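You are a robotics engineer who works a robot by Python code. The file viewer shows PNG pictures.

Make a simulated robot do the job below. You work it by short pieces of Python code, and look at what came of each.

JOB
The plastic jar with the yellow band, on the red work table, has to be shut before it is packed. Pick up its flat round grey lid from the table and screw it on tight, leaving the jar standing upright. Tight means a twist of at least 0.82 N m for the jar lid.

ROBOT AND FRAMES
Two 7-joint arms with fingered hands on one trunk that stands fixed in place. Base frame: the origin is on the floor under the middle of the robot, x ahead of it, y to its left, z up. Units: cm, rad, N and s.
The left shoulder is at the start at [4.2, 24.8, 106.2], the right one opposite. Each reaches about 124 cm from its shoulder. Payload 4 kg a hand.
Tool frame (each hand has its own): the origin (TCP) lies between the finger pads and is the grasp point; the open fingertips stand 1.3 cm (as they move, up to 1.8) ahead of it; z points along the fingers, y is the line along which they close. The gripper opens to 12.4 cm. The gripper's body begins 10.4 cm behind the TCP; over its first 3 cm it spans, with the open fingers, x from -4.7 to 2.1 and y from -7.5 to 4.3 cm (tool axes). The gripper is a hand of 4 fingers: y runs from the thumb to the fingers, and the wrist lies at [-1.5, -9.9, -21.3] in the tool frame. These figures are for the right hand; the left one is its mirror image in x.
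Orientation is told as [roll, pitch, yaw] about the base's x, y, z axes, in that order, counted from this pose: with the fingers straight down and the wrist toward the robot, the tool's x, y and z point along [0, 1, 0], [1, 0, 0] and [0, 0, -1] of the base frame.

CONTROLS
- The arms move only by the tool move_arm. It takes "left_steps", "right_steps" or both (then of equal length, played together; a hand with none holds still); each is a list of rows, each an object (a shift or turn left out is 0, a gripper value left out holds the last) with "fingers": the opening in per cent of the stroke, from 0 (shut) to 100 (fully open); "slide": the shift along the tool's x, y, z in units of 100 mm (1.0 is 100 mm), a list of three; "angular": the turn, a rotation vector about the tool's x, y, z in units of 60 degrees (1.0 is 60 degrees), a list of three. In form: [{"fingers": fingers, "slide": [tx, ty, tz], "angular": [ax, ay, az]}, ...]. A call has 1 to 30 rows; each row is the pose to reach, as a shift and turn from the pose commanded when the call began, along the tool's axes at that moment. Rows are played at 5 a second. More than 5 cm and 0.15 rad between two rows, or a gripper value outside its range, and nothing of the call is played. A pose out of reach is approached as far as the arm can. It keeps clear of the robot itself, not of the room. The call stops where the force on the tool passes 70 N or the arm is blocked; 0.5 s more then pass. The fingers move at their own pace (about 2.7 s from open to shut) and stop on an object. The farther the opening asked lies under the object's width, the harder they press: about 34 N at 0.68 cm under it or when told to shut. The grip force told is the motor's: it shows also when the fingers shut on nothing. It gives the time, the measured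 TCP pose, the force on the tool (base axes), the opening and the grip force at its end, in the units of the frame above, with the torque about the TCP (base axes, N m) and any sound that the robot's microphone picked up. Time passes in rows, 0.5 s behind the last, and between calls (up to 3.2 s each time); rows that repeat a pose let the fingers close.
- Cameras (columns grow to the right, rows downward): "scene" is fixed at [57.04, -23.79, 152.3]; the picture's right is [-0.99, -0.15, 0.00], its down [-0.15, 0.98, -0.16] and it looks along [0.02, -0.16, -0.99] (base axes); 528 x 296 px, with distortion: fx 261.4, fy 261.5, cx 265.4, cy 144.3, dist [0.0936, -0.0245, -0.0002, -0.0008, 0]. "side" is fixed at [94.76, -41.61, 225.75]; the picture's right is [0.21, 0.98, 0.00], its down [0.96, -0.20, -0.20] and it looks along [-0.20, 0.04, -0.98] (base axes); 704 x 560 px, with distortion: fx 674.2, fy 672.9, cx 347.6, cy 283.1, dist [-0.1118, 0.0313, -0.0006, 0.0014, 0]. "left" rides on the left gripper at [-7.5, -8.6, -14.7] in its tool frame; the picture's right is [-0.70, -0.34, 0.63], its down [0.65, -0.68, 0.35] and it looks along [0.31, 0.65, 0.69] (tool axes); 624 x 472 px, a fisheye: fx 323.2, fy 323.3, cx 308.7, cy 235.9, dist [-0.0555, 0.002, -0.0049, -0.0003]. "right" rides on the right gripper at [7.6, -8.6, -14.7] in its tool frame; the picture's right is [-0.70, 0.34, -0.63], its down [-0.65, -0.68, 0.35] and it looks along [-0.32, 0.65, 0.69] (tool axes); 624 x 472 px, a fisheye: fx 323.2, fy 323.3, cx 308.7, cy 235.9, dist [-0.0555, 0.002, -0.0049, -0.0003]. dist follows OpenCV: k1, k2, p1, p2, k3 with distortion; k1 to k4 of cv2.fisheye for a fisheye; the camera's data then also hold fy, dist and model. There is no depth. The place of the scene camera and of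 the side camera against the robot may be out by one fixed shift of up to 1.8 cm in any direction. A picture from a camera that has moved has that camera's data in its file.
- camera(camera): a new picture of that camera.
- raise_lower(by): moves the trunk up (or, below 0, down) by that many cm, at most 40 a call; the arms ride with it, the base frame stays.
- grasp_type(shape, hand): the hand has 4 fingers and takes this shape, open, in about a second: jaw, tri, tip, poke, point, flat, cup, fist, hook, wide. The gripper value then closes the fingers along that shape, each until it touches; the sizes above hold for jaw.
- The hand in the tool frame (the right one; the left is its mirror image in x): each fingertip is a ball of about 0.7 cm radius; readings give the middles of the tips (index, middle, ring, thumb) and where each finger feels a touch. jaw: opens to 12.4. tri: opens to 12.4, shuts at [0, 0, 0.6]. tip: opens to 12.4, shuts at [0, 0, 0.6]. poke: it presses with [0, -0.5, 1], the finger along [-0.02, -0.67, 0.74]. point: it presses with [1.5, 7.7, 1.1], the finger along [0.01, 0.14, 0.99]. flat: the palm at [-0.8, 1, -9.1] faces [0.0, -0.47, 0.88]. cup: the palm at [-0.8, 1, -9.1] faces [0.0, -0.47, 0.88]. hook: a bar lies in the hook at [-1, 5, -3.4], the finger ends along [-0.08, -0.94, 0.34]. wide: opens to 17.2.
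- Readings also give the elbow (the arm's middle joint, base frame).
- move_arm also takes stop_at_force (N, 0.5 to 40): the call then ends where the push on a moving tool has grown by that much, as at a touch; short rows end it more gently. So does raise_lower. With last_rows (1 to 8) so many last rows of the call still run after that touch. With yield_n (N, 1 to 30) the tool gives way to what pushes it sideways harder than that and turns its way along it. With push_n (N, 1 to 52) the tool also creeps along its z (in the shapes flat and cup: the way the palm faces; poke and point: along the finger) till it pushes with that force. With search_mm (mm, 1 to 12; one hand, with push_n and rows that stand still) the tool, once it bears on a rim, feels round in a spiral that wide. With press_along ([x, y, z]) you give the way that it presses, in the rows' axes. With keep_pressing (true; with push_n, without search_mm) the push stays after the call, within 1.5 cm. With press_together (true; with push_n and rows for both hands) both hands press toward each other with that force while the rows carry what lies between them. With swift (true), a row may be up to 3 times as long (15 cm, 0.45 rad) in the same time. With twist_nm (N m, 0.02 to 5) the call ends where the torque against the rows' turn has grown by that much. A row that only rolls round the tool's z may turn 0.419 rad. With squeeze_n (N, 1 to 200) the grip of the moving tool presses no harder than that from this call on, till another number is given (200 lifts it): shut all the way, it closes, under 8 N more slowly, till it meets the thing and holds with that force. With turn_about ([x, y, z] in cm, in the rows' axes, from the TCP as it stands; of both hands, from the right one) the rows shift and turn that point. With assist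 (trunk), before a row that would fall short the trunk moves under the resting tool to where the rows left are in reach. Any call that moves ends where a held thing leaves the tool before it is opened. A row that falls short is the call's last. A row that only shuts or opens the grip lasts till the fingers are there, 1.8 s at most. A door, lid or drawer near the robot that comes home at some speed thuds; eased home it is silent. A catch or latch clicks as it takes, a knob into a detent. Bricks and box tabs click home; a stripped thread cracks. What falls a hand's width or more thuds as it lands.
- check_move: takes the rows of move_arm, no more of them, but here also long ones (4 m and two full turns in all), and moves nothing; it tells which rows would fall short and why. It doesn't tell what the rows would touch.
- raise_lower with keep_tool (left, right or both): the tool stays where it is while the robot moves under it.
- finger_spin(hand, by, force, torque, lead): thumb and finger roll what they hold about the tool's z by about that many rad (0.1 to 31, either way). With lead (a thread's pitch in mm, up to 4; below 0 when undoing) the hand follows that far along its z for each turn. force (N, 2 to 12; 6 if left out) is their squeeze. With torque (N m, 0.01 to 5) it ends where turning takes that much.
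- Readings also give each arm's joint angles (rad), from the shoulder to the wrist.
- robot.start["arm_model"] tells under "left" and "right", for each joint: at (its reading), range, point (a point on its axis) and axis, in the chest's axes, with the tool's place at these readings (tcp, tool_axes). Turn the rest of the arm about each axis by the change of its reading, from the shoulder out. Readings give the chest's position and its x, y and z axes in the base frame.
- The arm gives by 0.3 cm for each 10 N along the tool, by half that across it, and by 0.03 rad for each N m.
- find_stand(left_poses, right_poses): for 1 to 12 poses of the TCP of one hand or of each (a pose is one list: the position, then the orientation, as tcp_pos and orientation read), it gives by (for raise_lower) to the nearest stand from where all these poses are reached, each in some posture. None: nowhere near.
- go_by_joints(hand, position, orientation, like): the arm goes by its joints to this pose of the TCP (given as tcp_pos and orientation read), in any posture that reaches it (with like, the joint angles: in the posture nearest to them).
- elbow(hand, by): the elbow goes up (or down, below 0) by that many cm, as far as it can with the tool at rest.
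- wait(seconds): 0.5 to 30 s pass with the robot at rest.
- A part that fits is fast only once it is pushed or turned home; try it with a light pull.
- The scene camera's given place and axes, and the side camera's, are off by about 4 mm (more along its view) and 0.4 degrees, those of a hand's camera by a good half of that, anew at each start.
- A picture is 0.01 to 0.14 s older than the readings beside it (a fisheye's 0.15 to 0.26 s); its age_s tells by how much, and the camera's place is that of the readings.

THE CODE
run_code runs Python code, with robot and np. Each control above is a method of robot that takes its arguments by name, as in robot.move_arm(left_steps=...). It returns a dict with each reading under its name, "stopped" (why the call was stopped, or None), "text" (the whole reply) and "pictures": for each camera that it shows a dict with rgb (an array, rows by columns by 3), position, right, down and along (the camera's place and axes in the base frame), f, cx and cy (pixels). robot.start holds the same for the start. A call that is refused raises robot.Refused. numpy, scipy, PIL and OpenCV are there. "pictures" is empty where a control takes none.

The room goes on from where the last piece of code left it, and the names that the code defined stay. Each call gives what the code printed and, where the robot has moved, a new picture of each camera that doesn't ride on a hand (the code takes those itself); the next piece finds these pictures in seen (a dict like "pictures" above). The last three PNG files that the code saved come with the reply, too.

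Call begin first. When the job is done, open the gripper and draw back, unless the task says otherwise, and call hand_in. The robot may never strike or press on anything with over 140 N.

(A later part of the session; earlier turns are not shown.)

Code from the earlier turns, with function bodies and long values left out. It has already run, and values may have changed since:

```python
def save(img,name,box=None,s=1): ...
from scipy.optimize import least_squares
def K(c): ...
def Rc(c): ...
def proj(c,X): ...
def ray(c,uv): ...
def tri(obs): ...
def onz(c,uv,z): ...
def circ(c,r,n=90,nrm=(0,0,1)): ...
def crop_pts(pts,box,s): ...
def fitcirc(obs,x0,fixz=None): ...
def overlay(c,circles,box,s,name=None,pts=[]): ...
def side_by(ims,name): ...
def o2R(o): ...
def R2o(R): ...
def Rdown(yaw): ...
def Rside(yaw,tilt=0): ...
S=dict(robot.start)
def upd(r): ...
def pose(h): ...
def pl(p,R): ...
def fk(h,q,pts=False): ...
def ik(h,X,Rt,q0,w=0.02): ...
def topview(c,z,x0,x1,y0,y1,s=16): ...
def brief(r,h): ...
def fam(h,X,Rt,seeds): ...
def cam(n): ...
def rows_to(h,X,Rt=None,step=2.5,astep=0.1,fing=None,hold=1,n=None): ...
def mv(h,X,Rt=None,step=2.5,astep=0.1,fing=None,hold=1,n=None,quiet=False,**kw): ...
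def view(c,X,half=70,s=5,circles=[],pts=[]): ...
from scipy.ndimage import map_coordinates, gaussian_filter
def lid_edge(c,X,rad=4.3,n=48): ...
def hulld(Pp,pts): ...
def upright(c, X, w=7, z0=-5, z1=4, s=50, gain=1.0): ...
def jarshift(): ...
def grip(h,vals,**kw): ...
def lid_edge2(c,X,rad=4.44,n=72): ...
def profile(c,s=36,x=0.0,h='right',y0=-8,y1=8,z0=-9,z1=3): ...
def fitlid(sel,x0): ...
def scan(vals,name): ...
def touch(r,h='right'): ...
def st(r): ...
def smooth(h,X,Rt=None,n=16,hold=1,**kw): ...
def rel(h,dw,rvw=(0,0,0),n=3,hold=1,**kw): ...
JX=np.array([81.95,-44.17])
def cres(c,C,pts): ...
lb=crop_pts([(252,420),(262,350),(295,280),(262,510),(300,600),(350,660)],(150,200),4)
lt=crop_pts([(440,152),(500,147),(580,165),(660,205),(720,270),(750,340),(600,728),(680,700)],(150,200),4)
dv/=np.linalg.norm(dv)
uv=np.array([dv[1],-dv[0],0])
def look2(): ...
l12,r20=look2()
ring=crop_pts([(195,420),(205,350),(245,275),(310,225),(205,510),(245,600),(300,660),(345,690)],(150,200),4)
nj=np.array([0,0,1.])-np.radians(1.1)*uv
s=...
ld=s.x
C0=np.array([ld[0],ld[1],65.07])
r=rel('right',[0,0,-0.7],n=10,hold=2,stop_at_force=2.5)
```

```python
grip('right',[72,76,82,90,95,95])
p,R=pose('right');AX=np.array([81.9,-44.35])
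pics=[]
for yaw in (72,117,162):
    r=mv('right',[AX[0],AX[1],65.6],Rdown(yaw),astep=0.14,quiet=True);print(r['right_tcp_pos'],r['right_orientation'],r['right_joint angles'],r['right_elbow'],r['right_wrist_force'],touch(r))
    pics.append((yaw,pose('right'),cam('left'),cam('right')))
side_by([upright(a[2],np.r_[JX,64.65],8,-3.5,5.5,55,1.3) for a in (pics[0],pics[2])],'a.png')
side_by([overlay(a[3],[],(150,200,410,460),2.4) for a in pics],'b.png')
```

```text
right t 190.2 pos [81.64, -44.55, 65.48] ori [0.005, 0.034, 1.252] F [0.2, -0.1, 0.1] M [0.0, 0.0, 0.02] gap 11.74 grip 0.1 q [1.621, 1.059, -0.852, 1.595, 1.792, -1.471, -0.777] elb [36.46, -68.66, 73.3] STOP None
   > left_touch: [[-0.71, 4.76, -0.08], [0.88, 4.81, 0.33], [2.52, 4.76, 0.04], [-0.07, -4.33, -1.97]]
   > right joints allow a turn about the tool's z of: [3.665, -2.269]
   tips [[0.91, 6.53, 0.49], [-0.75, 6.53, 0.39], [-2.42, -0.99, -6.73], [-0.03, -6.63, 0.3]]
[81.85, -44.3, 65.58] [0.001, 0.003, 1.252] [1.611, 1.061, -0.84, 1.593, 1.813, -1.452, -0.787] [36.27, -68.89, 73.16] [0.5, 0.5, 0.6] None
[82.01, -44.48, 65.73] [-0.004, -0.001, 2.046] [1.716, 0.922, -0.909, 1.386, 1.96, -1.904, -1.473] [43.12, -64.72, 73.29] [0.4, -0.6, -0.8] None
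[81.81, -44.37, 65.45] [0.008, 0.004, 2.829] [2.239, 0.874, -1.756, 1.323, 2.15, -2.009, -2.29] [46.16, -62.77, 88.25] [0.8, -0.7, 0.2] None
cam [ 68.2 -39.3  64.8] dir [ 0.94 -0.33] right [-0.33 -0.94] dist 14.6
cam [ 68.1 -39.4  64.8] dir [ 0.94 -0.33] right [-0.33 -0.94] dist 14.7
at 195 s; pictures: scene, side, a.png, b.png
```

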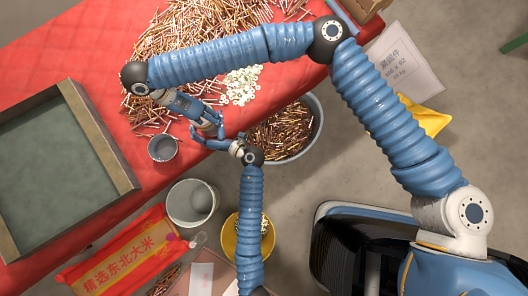

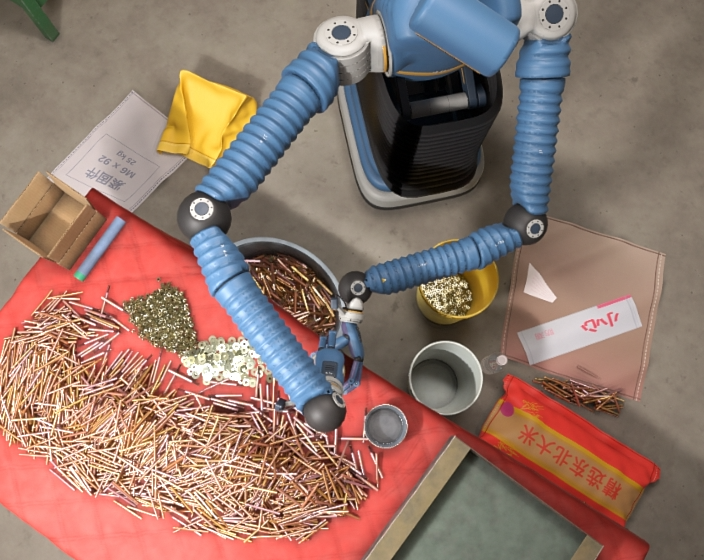

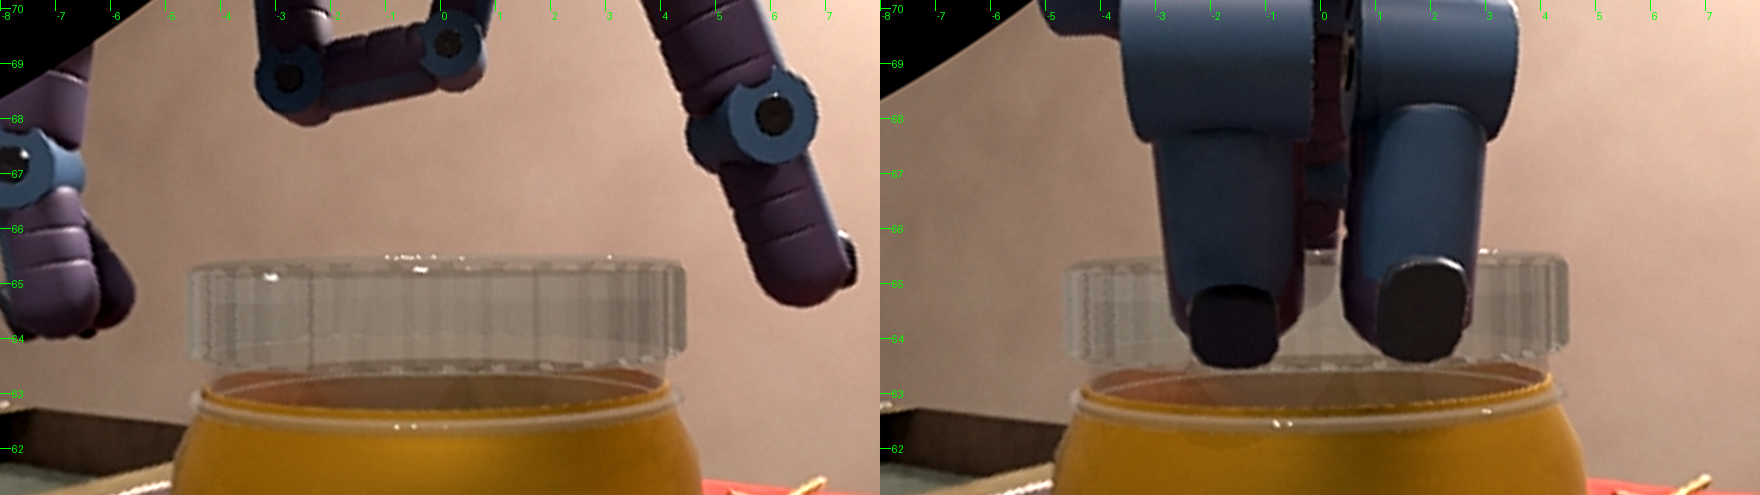

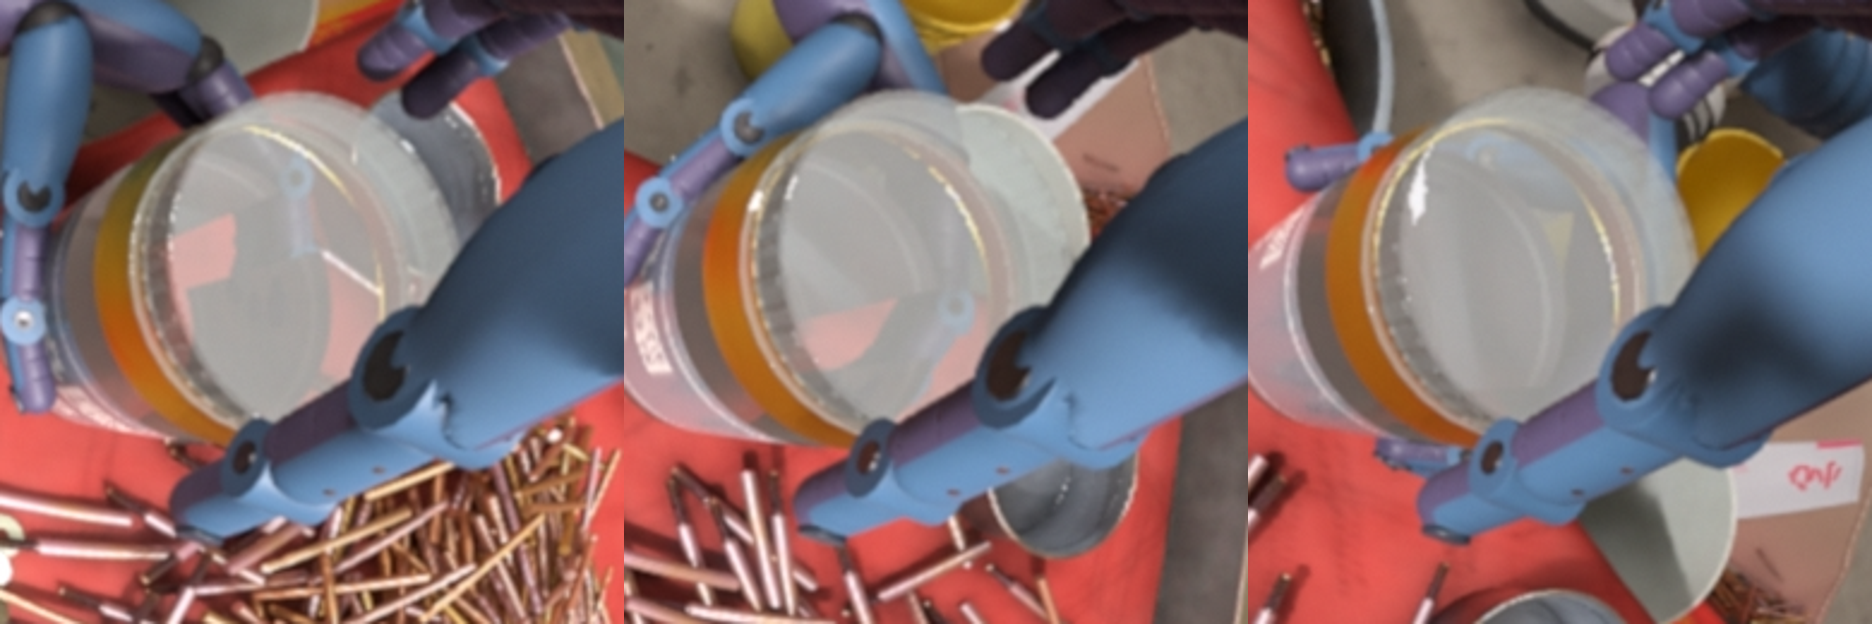

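```python
for yaw in (95,27,-18):
    r=mv('right',[AX[0],AX[1],65.6],Rdown(yaw),astep=0.14,quiet=True);print(r['right_tcp_pos'],r['right_orientation'],r['right_joint angles'],r['right_elbow'],r['right_wrist_force'],touch(r))
    pics.append((yaw,pose('right'),cam('left'),cam('right')))
def band_pts(c):
    im=c['rgb'].astype(float);yel=(np.minimum(im[...,0],im[...,1]*1.6)-im[...,2])/(im.sum(2)/3+20)
    C=np.array([82.1,-44.3,62.75]);d=np.array(c['position'])-C;a0=np.arctan2(d[1],d[0]);out=[]
    for a in a0+np.radians(np.arange(-75,41,4)):
        rs=np.arange(3.9,5.3,0.02);Q=proj(c,C+np.outer(rs,[np.cos(a),np.sin(a),0]))
        v=map_coordinates(yel,[Q[:,1],Q[:,0]],order=1);k=v.argmax()
        if v[k]<0.6: continue
        j=v[:k+1].argmin() if k>0 else 0
        th=(v[k]+v[j])/2;idx=np.where(v[j:k+1]<th)[0]
        if len(idx) and v[k]-v[j]>0.4: out.append(Q[j+idx[-1]])
    return np.array(out)
BP=[band_pts(a[3]) for a in pics];print([len(b) for b in BP])
def f(x):
    res=[]
    for a,b in zip(pics,BP):
        p,R=a[1];C=np.array([x[0],x[1],62.75])+R@[x[2],x[3],0]
        res.append(cres(a[3],circ(C,4.42,720),b))
    return np.concatenate(res)
s=least_squares(f,[82,-44.3,0.01,0.01],loss='soft_l1',x_scale=1,diff_step=None);print(s.x,s.fun.std())
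for a,b in zip(pics,BP):
    t=least_squares(lambda x:cres(a[3],circ([x[0],x[1],62.75],4.42,720),b),[82,-44.3],loss='soft_l1');p,R=a[1]
    print(a[0],t.x,t.x-(R@[s.x[2],s.x[3],0])[:2],round(t.fun.std(),2))
side_by([overlay(a[3],[circ(np.array([s.x[0],s.x[1],62.75])+a[1][1]@[s.x[2],s.x[3],0],4.42)],(150,200,410,460),2.4) for a in pics[3:]],'b.png')
```

```text
[81.86, -44.23, 65.74] [0.0, -0.002, 1.657] [2.255, 1.068, -1.773, 1.473, 2.292, -1.375, -1.332] [38.03, -68.64, 88.31] [-0.3, 0.4, -0.1] None
[81.86, -44.26, 65.4] [0.0, 0.0, 0.471] [2.484, 1.206, -2.004, 1.805, 1.63, -0.862, 0.119] [30.64, -72.05, 90.31] [-0.1, -1.1, 0.1] None
[82.05, -44.39, 65.64] [0.003, -0.001, -0.314] [2.552, 1.14, -2.08, 1.911, 1.138, -1.152, 1.19] [32.63, -70.53, 92.68] [0.3, -0.6, 0.2] None
[22, 25, 27, 23, 25, 27]
[ 82.03 -44.26   0.1    0.  ] 1.8690287486168065
72 [ 82.22 -44.14] [ 82.31 -44.17] 0.19
117 [ 82.08 -44.41] [ 82.17 -44.37] 0.36
162 [ 81.95 -44.38] [ 81.98 -44.29] 0.22
95 [ 81.9  -44.22] [ 81.99 -44.21] 0.3
27 [ 81.84 -44.17] [ 81.88 -44.26] 0.29
-18 [ 82.05 -44.19] [ 82.02 -44.28] 0.21
at 202 s; pictures: scene, side, b.png
```

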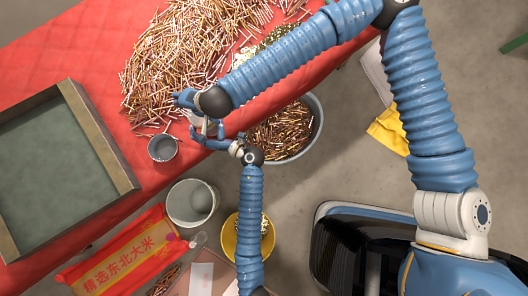

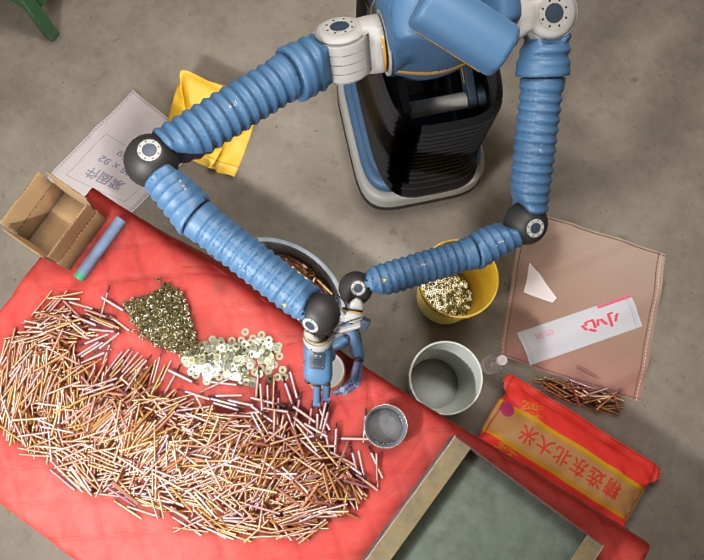

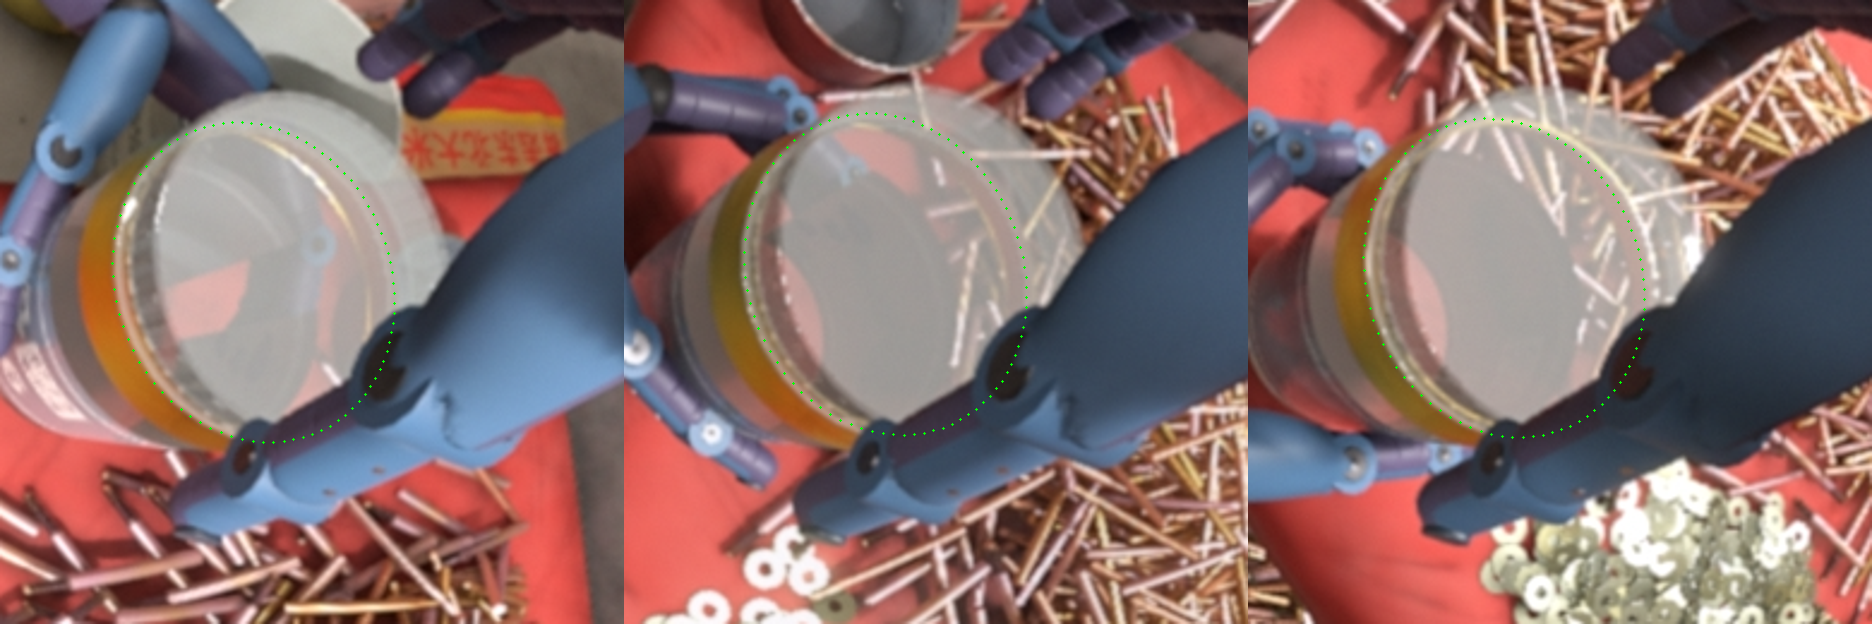

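```python
AX=np.array([82.0,-44.25])
def lid_in_tool(c=None):
    c=c or cam('right');b=band_pts(c);p,R=pose('right')
    t=least_squares(lambda x:cres(c,circ([x[0],x[1],62.75],4.42,720),b),[82,-44.3],loss='soft_l1')
    e=R.T@(np.r_[t.x,p[2]]-p)-[0.1,0,0];return e[:2]
def place(yaw,z,off=0.22):
    Rt=Rdown(yaw);X=np.r_[AX,z]-off*Rt[:,1]
    r=mv('right',X,Rt,astep=0.14,quiet=True)
    e=lid_in_tool()-[0,off];print('placed',r['right_tcp_pos'],r['right_orientation'],'err',e,touch(r))
    if np.linalg.norm(e)>0.08:
        r=upd(robot.move_arm(right_steps=[{'slide':[e[0]/10,e[1]/10,0]}]*2));print('  ->',r['right_tcp_pos'],lid_in_tool()-[0,off])
place(105,65.05)
grip('left',[60,60],squeeze_n=18)
grip('right',[86,80,76,72,66,62,62,62],squeeze_n=6);brief(S,'left')
l15,r23=look2()
```

```text
placed [82.04, -44.52, 65.32] [0.0, -0.005, 1.834] err [-0.2   0.24] None
  -> [82.13, -44.08, 65.1] [ 0.2  -0.23]
left t 208.6 pos [82.19, -45.54, 54.44] ori [-1.358, 0.0, 0.561] F [-0.9, -0.5, -0.3] M [0.0, -0.01, -0.04] gap 9.27 grip 18.6 q [1.501, -0.122, -1.44, 1.405, -0.358, -1.134, 2.841] elb [54.21, 14.67, 56.17] STOP None
   > left_touch: [[-0.67, 5.2, -0.02], [0.99, 5.22, 0.45], [2.63, 5.09, 0.14], [-0.23, -3.6, -2.33]]
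   > left joints allow a turn about the tool's z of: [3.491, -1.571]
   tips [[-0.66, 5.4, 0.57], [0.97, 5.63, 0.49], [2.61, 5.62, 0.12], [-0.02, -5.73, 0.47]]
right t 211.8 pos [82.18, -44.12, 65.23] ori [-0.001, 0.002, 1.834] F [0.2, -1.7, 1.5] M [-0.2, -0.03, 0.0] gap 8.86 grip 6.1 q [2.299, 1.026, -1.836, 1.428, 2.339, -1.466, -1.501] elb [39.7, -67.47, 88.98] STOP None
   > left_touch: [[-0.71, 4.83, -0.01], [0.86, 4.88, 0.36], [2.67, 4.9, 0.03], [-0.08, -4.23, -1.7]]
   > right_touch: [[0.72, 4.64, 0.51], [-0.82, 4.47, 0.51], -, [0.09, -3.94, -0.81]]
   > right joints allow a turn about the tool's z of: [4.189, -1.571]
   tips [[0.93, 5.18, 0.5], [-0.92, 5.13, 0.54], [-2.45, -0.87, -7.71], [0.02, -5.33, 0.56]]
left t 211.8 pos [82.18, -45.5, 54.41] ori [-1.358, 0.0, 0.561] F [-0.3, 2.6, -2.5] M [-0.04, 0.05, -0.01] gap 9.95 grip 18.0 q [1.501, -0.122, -1.44, 1.407, -0.358, -1.134, 2.843] elb [54.21, 14.67, 56.17] STOP None
   > left_touch: [[-0.71, 4.83, -0.01], [0.86, 4.88, 0.36], [2.67, 4.9, 0.03], [-0.08, -4.23, -1.7]]
   > right_touch: [[0.72, 4.64, 0.51], [-0.82, 4.47, 0.51], -, [0.09, -3.94, -0.81]]
   > right joints allow a turn about the tool's z of: [4.189, -1.571]
cam [ 68.2 -39.2  64.7] dir [ 0.94 -0.34] right [-0.34 -0.94] dist 14.6
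at 212 s; pictures: scene, side, a.png, b.png
```

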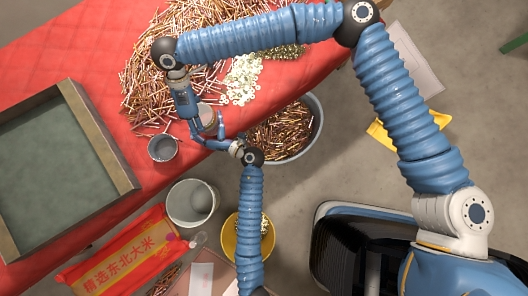

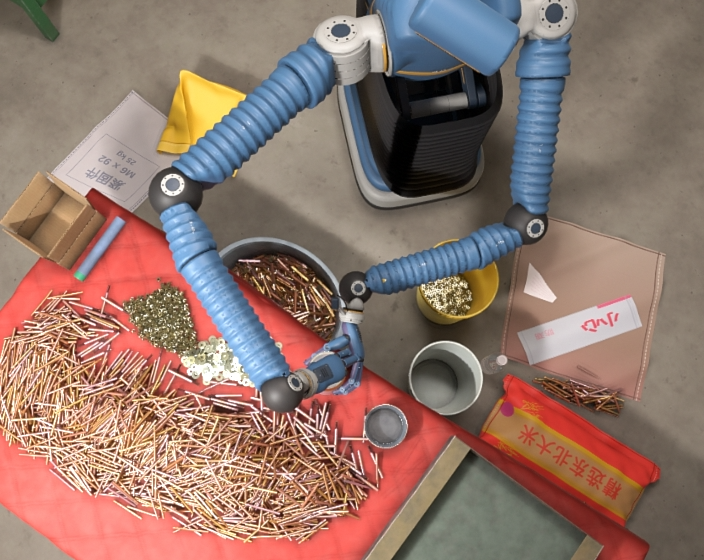

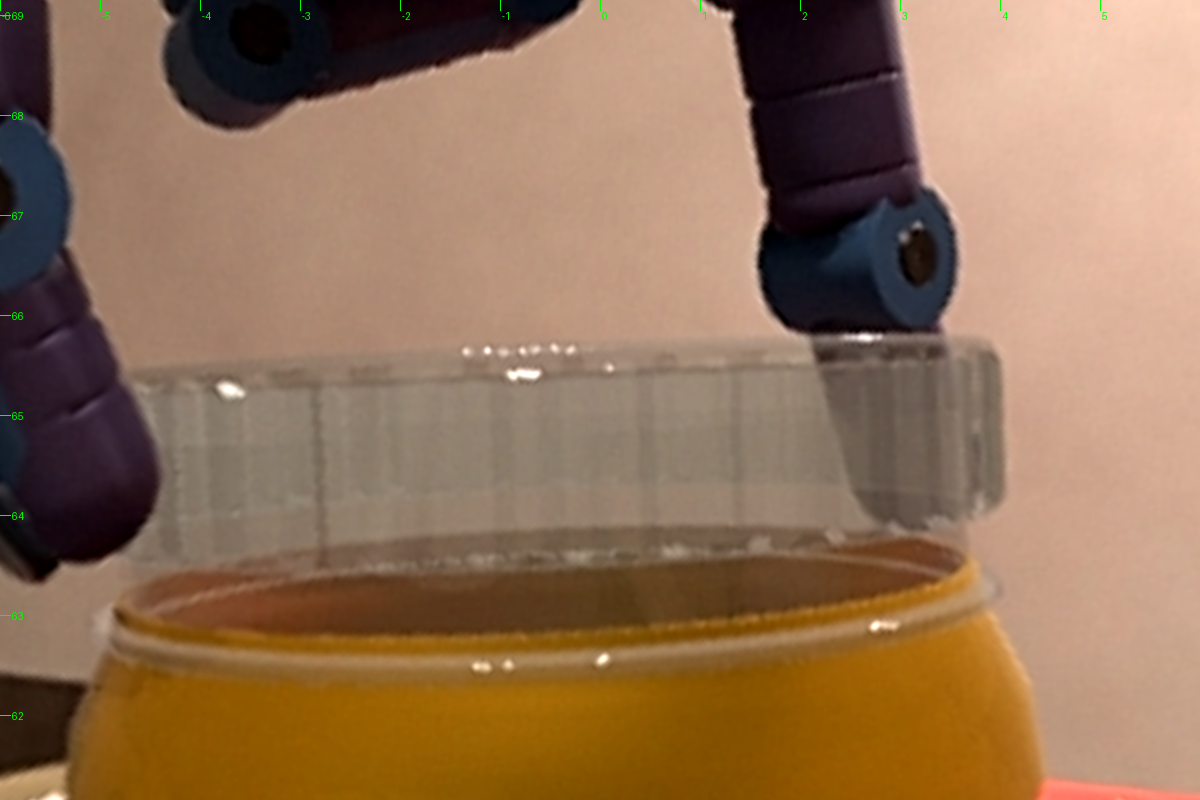

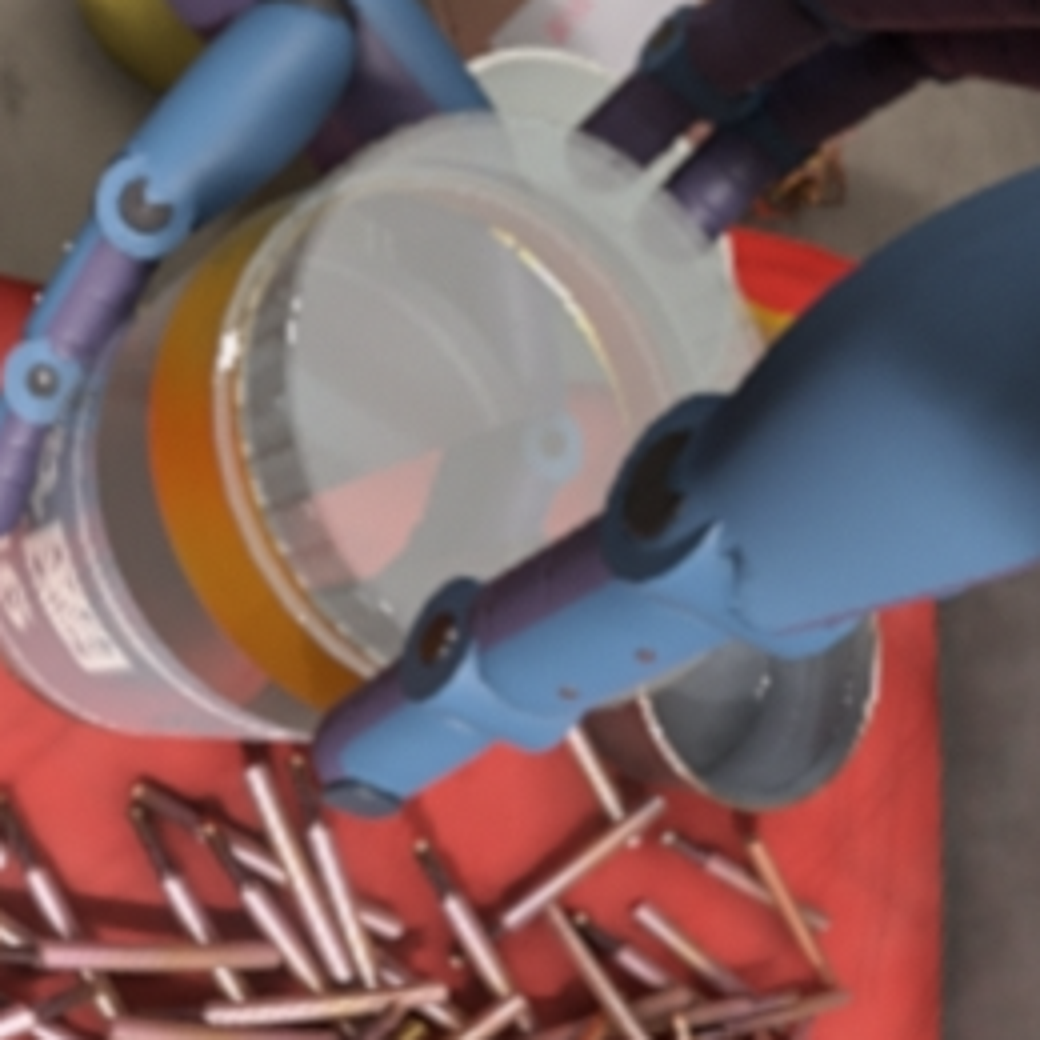

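```python
grip('right',[74,80,90,98,98])
grip('left',[72,76,80,84,88,96,96],squeeze_n=6)
la=cam('left')
r=upd(robot.move_arm(left_steps=[{'angular':[0,0,8/60*i/3]} for i in (1,2,3,3)]));brief(r,'left')
lb_=cam('left')
side_by([upright(c,np.r_[JX,63],7,-12,4,50,1.3) for c in (la,lb_)],'a.png')
print(lid_in_tool())
```

```text
right t 219.0 pos [82.18, -44.27, 65.06] ori [-0.001, -0.004, 1.834] F [0.0, -0.1, -0.2] M [-0.03, 0.01, 0.0] gap 11.51 grip 0.1 q [2.297, 1.026, -1.834, 1.426, 2.342, -1.466, -1.503] elb [39.22, -67.53, 88.73] STOP None
   > left_touch: [[-0.69, 4.85, 0.02], [1.02, 4.88, 0.42], [2.62, 4.86, 0.07], [-0.09, -4.22, -1.81]]
   > right joints allow a turn about the tool's z of: [4.189, -1.571]
   tips [[0.96, 6.76, 0.51], [-0.75, 6.82, 0.44], [-2.43, -1.01, -6.67], [-0.01, -6.75, 0.22]]
left t 226.4 pos [82.19, -45.54, 54.45] ori [-1.358, 0.0, 0.561] F [0.7, 0.1, 0.5] M [0.0, -0.01, -0.01] gap 11.2 grip 0.0 q [1.501, -0.122, -1.44, 1.405, -0.358, -1.134, 2.841] elb [54.21, 14.67, 56.17] STOP None
   > left joints allow a turn about the tool's z of: [3.491, -1.571]
   tips [[-0.74, 6.54, 0.49], [0.83, 6.62, 0.47], [2.62, 6.71, -0.01], [0.0, -6.7, 0.18]]
left t 227.6 pos [82.28, -45.44, 54.38] ori [-1.351, -0.137, 0.53] F [-0.9, 0.6, -0.5] M [0.03, 0.0, 0.0] gap 11.2 grip 0.0 q [1.52, -0.113, -1.482, 1.398, -0.438, -1.114, 2.81] elb [54.67, 15.46, 56.78] STOP None
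   > left joints allow a turn about the tool's z of: [3.316, -1.745]
cam [ 68.3 -39.2  64.7] dir [ 0.94 -0.34] right [-0.34 -0.94] dist 14.6
cam [ 67.1 -39.7  63.6] dir [ 0.96 -0.29] right [-0.29 -0.96] dist 15.5
[ 0.22 -0.71]
at 229 s; pictures: scene, side, a.png
```

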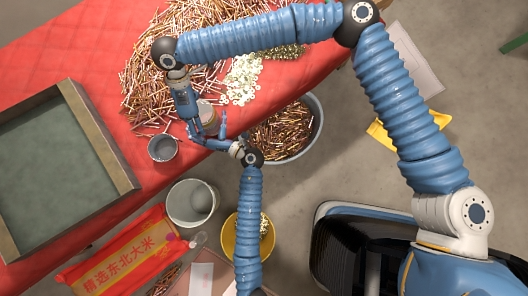

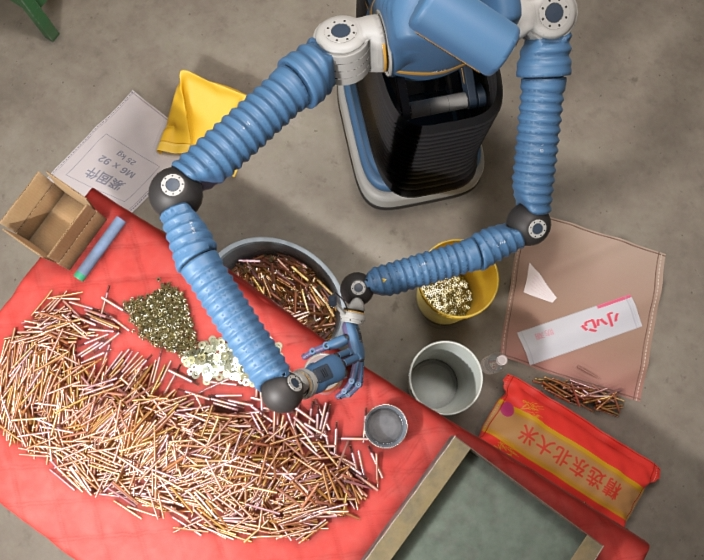

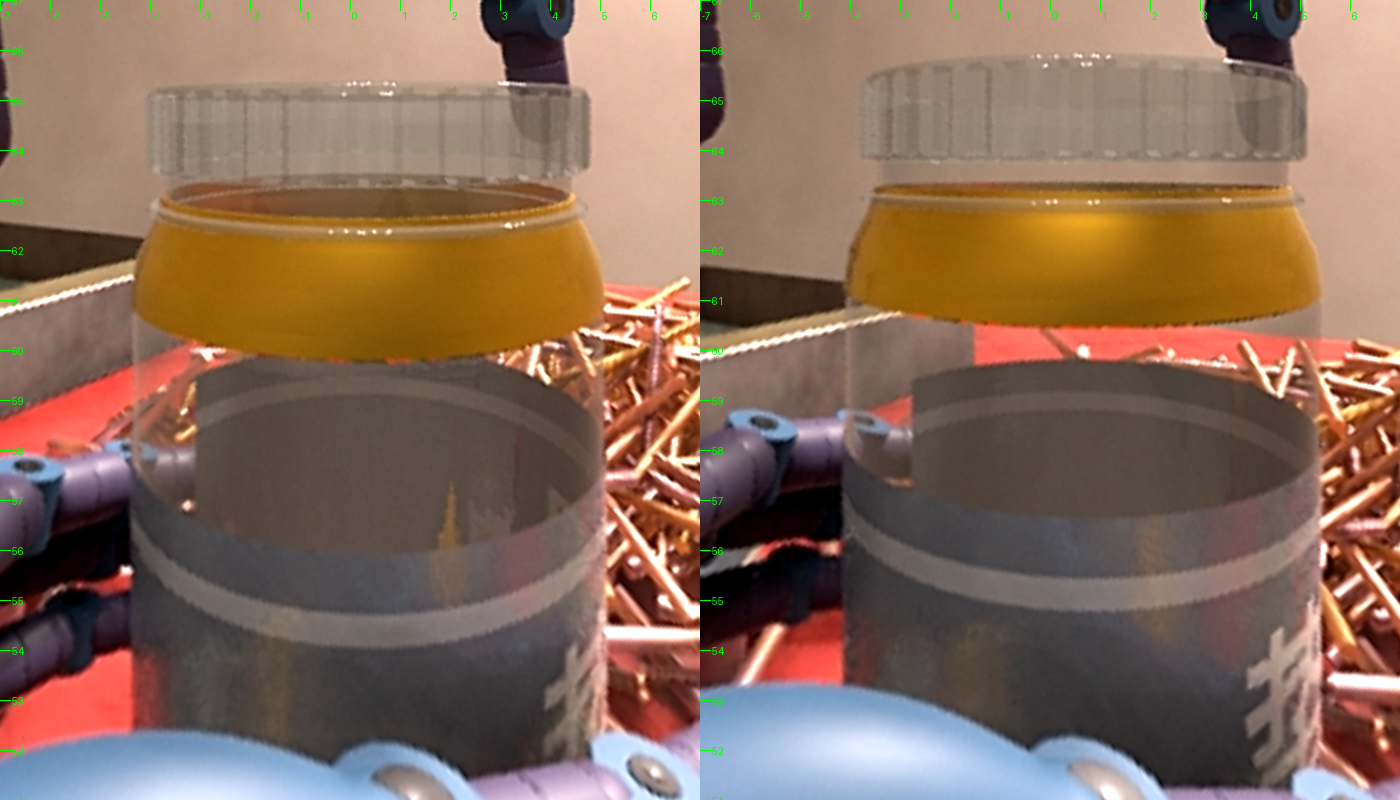

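```python
JX=JX+0.5*uv[:2]+0.1*dv[:2]
rel('left',0.42*uv+0.12*dv)
grip('left',[86,82,79,76,73,70,66,66],squeeze_n=8)
la=cam('left')
grip('left',[60,56,56,56],squeeze_n=28)
r=upd(robot.wait(seconds=3));brief(r,'left')
lb_=cam('left')
side_by([upright(c,np.r_[JX,63],7,-12,4,50,1.3) for c in (la,lb_)],'a.png')
print(lid_in_tool())
```

```text
left t 234.8 pos [82.35, -45.87, 54.32] ori [-1.351, -0.137, 0.53] F [-0.8, 0.2, 0.0] M [0.0, -0.01, 0.01] gap 9.27 grip 7.8 q [1.524, -0.12, -1.489, 1.389, -0.435, -1.114, 2.819] elb [54.53, 15.15, 57.09] STOP None
   > left_touch: [[-0.77, 5.34, -0.11], [0.76, 4.93, 0.34], [2.53, 4.87, -0.06], [-0.19, -3.18, -2.96]]
   > left joints allow a turn about the tool's z of: [3.316, -1.571]
   tips [[-0.77, 5.61, 0.53], [0.94, 5.55, 0.46], [2.59, 5.35, 0.01], [0.01, -5.48, 0.59]]
left t 235.9 pos [82.33, -45.86, 54.34] ori [-1.349, -0.136, 0.531] F [-0.3, -0.1, 0.2] M [0.03, 0.04, 0.02] gap 9.16 grip 28.0 q [1.524, -0.12, -1.489, 1.389, -0.433, -1.114, 2.817] elb [54.5, 15.1, 57.13] STOP None
   > left_touch: [[-0.79, 5.14, 0.15], [0.97, 4.88, 0.26], [2.52, 4.71, 0.03], [-0.08, -3.68, -2.02]]
   > left joints allow a turn about the tool's z of: [3.316, -1.571]
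   tips [[-0.82, 5.47, 0.49], [0.88, 5.39, 0.54], [2.56, 5.23, -0.03], [-0.03, -5.02, 0.77]]
left t 239.1 pos [82.35, -45.87, 54.35] ori [-1.35, -0.138, 0.532] F [0.6, -0.1, 1.2] M [0.06, 0.02, 0.01] gap 9.16 grip 27.8 q [1.524, -0.12, -1.489, 1.389, -0.435, -1.114, 2.817] elb [54.5, 15.1, 57.13] STOP None
   > left_touch: [[-0.79, 5.07, 0.12], [0.88, 4.97, 0.24], [2.45, 4.77, 0.1], [-0.04, -4.15, -0.97]]
cam [ 67.3 -40.1  63.6] dir [ 0.95 -0.3 ] right [-0.3  -0.95] dist 15.3
cam [ 67.3 -40.1  63.6] dir [ 0.95 -0.3 ] right [-0.3  -0.95] dist 15.3
[ 0.01 -0.71]
at 241 s; pictures: scene, side, a.png
```

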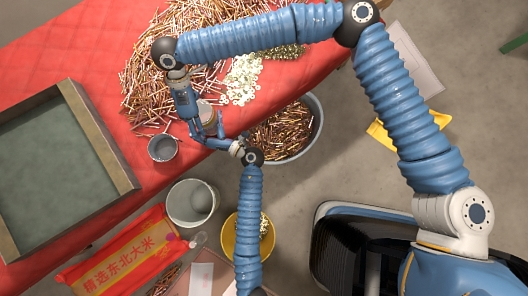

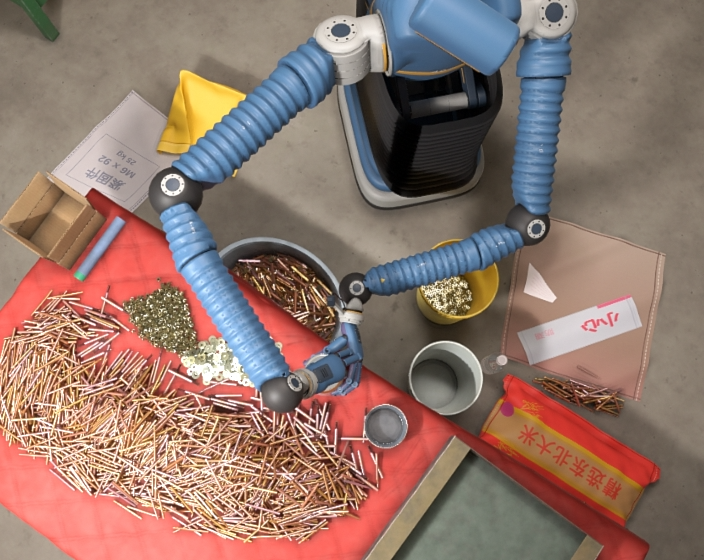

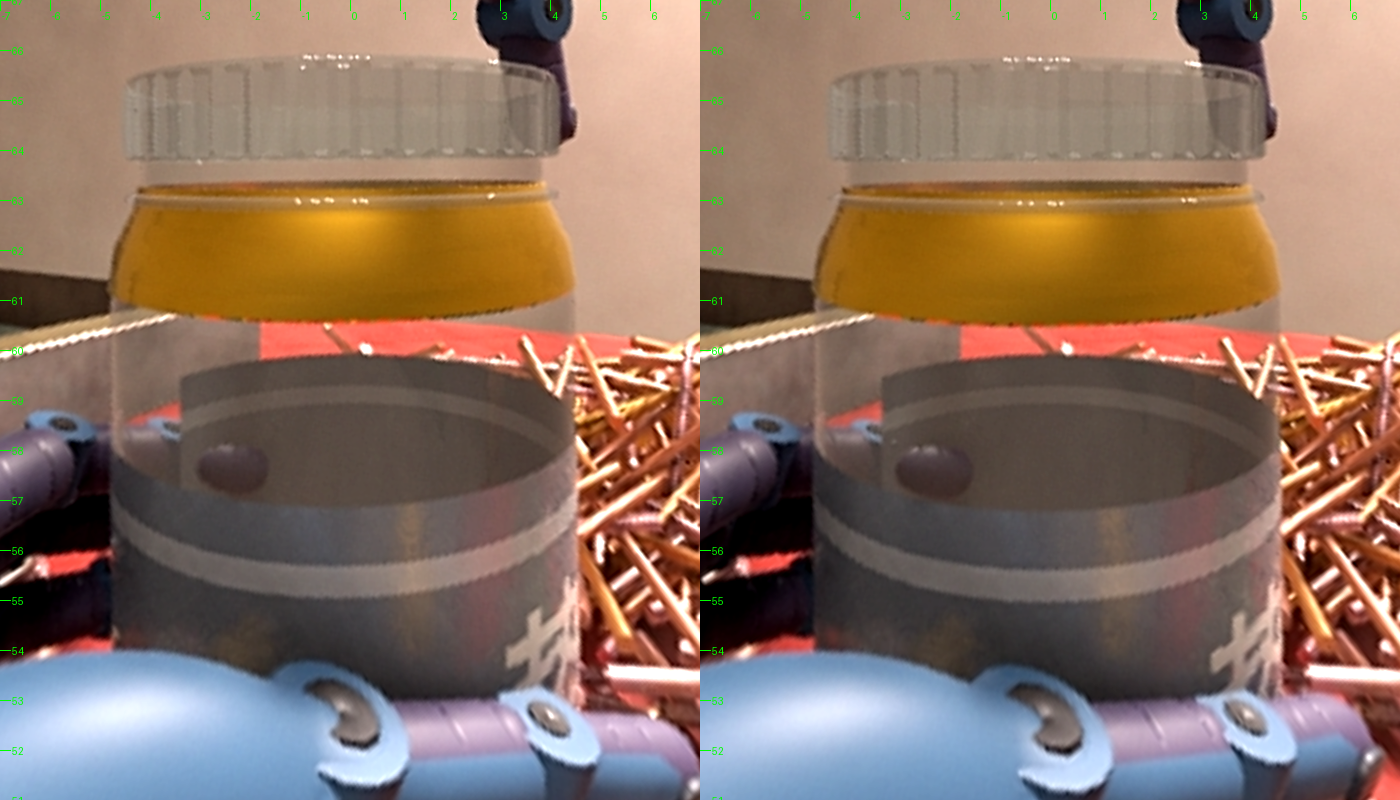

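```python
rel('left',[0,0,-0.08],n=1)
def centre(off=0.22,it=4):
    for i in range(it):
        e=lid_in_tool()-[0,off];print('  err',e,S['right_tcp_pos'])
        if np.linalg.norm(e)<0.09: break
        g=0.85 if np.linalg.norm(e)>0.5 else 0.6
        upd(robot.move_arm(right_steps=[{'slide':[g*e[0]/10,g*e[1]/10,0]}]*3))
centre()
grip('right',[86,80,76,72,66,62,62,62],squeeze_n=6);brief(S,'left')
l16,r24=look2();print(lid_in_tool(r24))
```

```text
err [-0.05 -1.04] [82.17, -44.27, 65.06]
  err [-0.08 -0.3 ] [82.34, -44.92, 65.05]
  err [ 0.08 -0.12] [82.4, -45.1, 65.21]
  err [-0.01 -0.13] [82.42, -45.15, 65.13]
right t 252.1 pos [82.52, -45.27, 65.15] ori [-0.001, -0.002, 1.834] F [0.4, -0.1, 0.6] M [-0.07, -0.08, -0.01] gap 8.77 grip 6.3 q [2.288, 1.026, -1.827, 1.4, 2.339, -1.484, -1.52] elb [39.64, -67.53, 88.61] STOP None
   > left_touch: [[-0.84, 5.09, 0.04], [0.87, 4.9, 0.29], [2.33, 4.8, 0.04], [-0.1, -4.22, -0.94]]
   > right_touch: [[0.75, 4.67, 0.54], [-0.85, 4.51, 0.45], -, [0.13, -4.18, -0.3]]
   > right joints allow a turn about the tool's z of: [4.363, -1.571]
   tips [[0.87, 5.08, 0.46], [-0.91, 4.94, 0.53], [-2.39, -0.83, -7.89], [0.03, -5.19, 0.6]]
left t 252.1 pos [82.27, -46.05, 54.37] ori [-1.349, -0.134, 0.531] F [0.2, 1.0, 4.0] M [0.05, 0.09, 0.0] gap 9.24 grip 28.3 q [1.524, -0.122, -1.489, 1.386, -0.433, -1.112, 2.817] elb [54.57, 15.0, 56.97] STOP None
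   > left_touch: [[-0.84, 5.09, 0.04], [0.87, 4.9, 0.29], [2.33, 4.8, 0.04], [-0.1, -4.22, -0.94]]
   > right_touch: [[0.75, 4.67, 0.54], [-0.85, 4.51, 0.45], -, [0.13, -4.18, -0.3]]
   > right joints allow a turn about the tool's z of: [4.363, -1.571]
cam [ 67.4 -40.1  63.5] dir [ 0.95 -0.3 ] right [-0.3  -0.95] dist 15.2
[0.06 0.22]
at 252 s; pictures: scene, side, a.png, b.png
```

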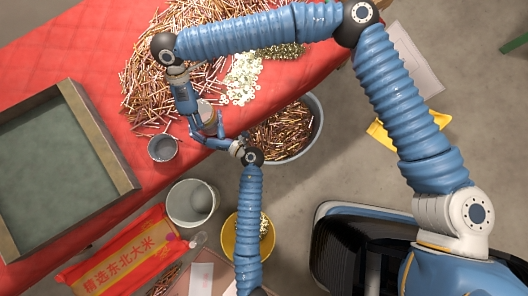

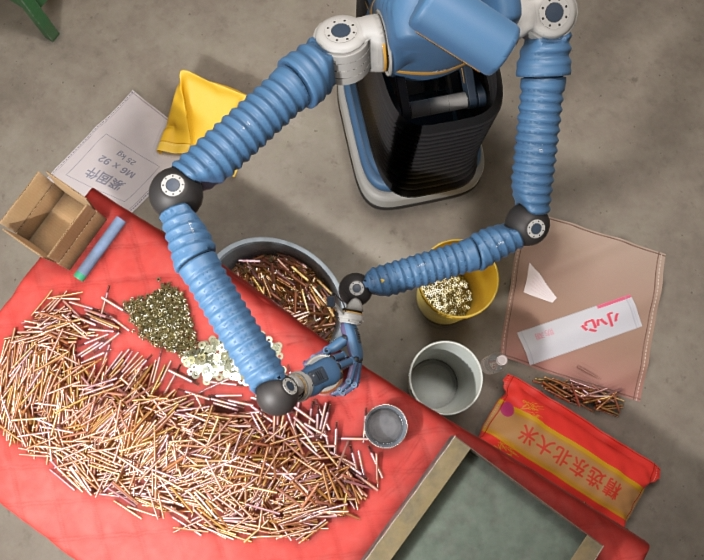

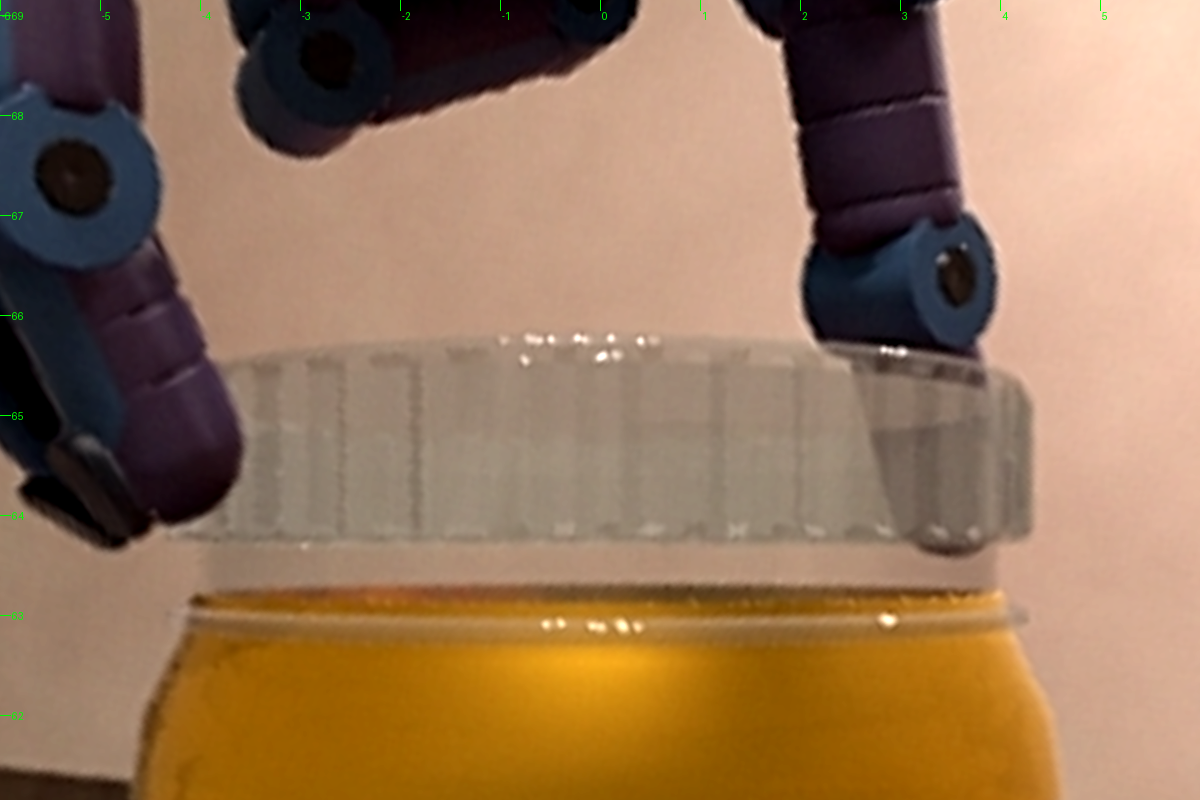

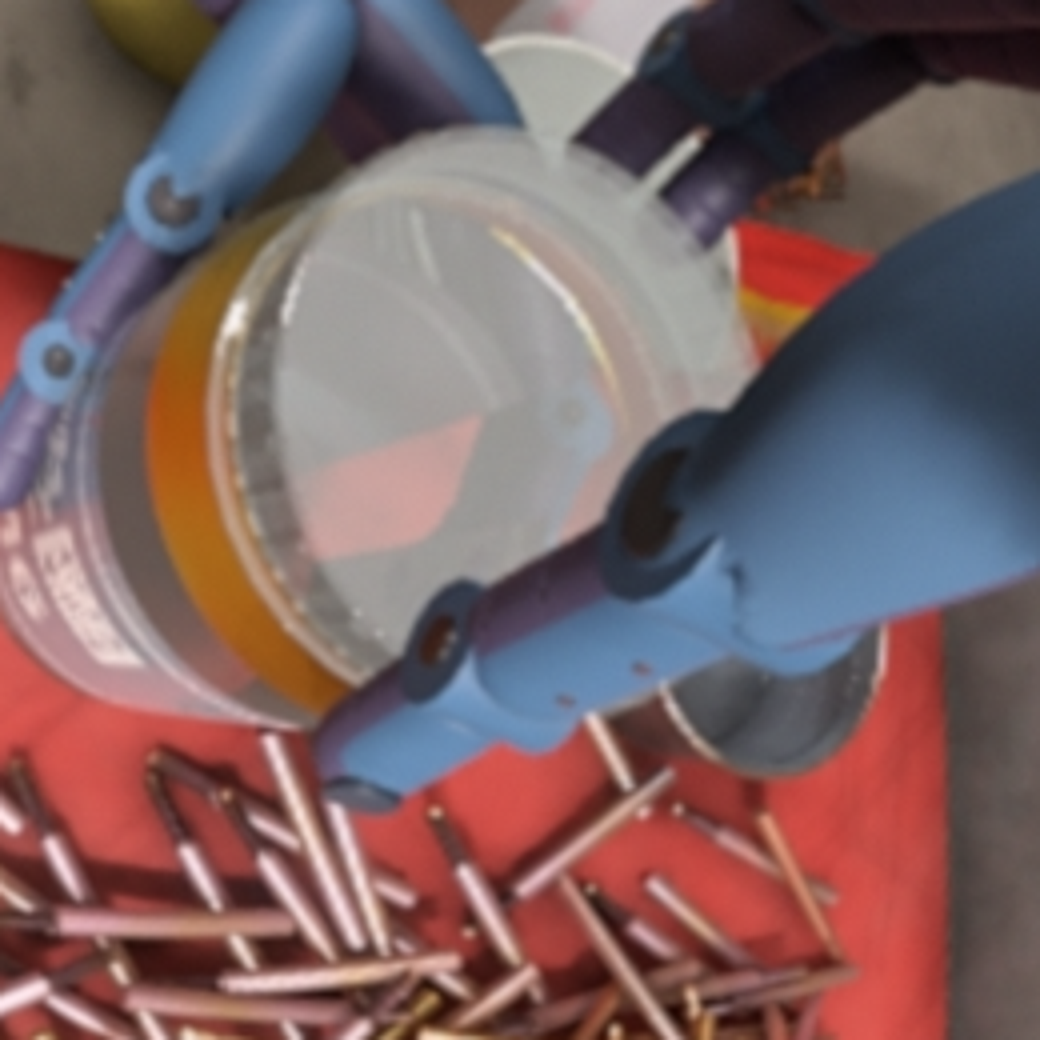

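```python
def yawnow(): return np.degrees(S['right_orientation'][2])
def turn(deg,step=0.1,push=3,twist=0.35,off=0.22,hold=1,**kw):
    a=np.radians(deg);n=int(np.ceil(abs(a)/step))
    rows=[{'angular':[0,0,a*i/n/(np.pi/3)]} for i in list(range(1,n+1))+[n]*hold]
    if push: kw['push_n']=push
    y0=yawnow()
    r=upd(robot.move_arm(right_steps=rows,turn_about=[0,off,0],twist_nm=twist,**kw))
    print('yaw',round(y0,1),'->',round(yawnow(),1));brief(r,'right');print('   left F',r['left_wrist_force'],'M',r['left_moment'],'grip',r['left_gripper_force']);return r
turn(70)
def lookL(name='a.png'):
    l=cam('left');upright(l,np.r_[JX,64.65],6,-13.5,3.5,60,1.4).save('c.png');upright(l,np.r_[JX,64.65],6,-3,2.5,100,1.4).save(name);return l
l17=lookL()
```

```text
yaw 105.1 -> 35.0
right t 255.1 pos [82.25, -45.31, 65.09] ori [0.008, 0.003, 0.611] F [-1.1, -1.0, 3.1] M [-0.07, 0.09, 0.08] gap 8.73 grip 6.3 q [2.389, 1.211, -1.902, 1.747, 1.754, -0.895, -0.122] elb [30.78, -72.22, 88.52] STOP None
   > left_touch: [[-0.83, 5.22, 0.01], [0.93, 4.92, 0.36], [2.43, 4.79, 0.1], [-0.07, -4.13, -1.02]]
   > right_touch: [[0.72, 4.55, 0.52], [-0.9, 4.3, 0.4], -, [0.11, -4.17, -0.33]]
   > right joints allow a turn about the tool's z of: [3.142, -2.793]
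   left F [0.6, 0.7, 2.1] M [0.0, 0.17, -0.09] grip 28.5
cam [ 67.2 -39.9  63.5] dir [ 0.95 -0.31] right [-0.31 -0.95] dist 15.4
cam [ 67.2 -39.9  63.5] dir [ 0.95 -0.31] right [-0.31 -0.95] dist 15.4
at 255 s; pictures: scene, side, c.png, a.png
```

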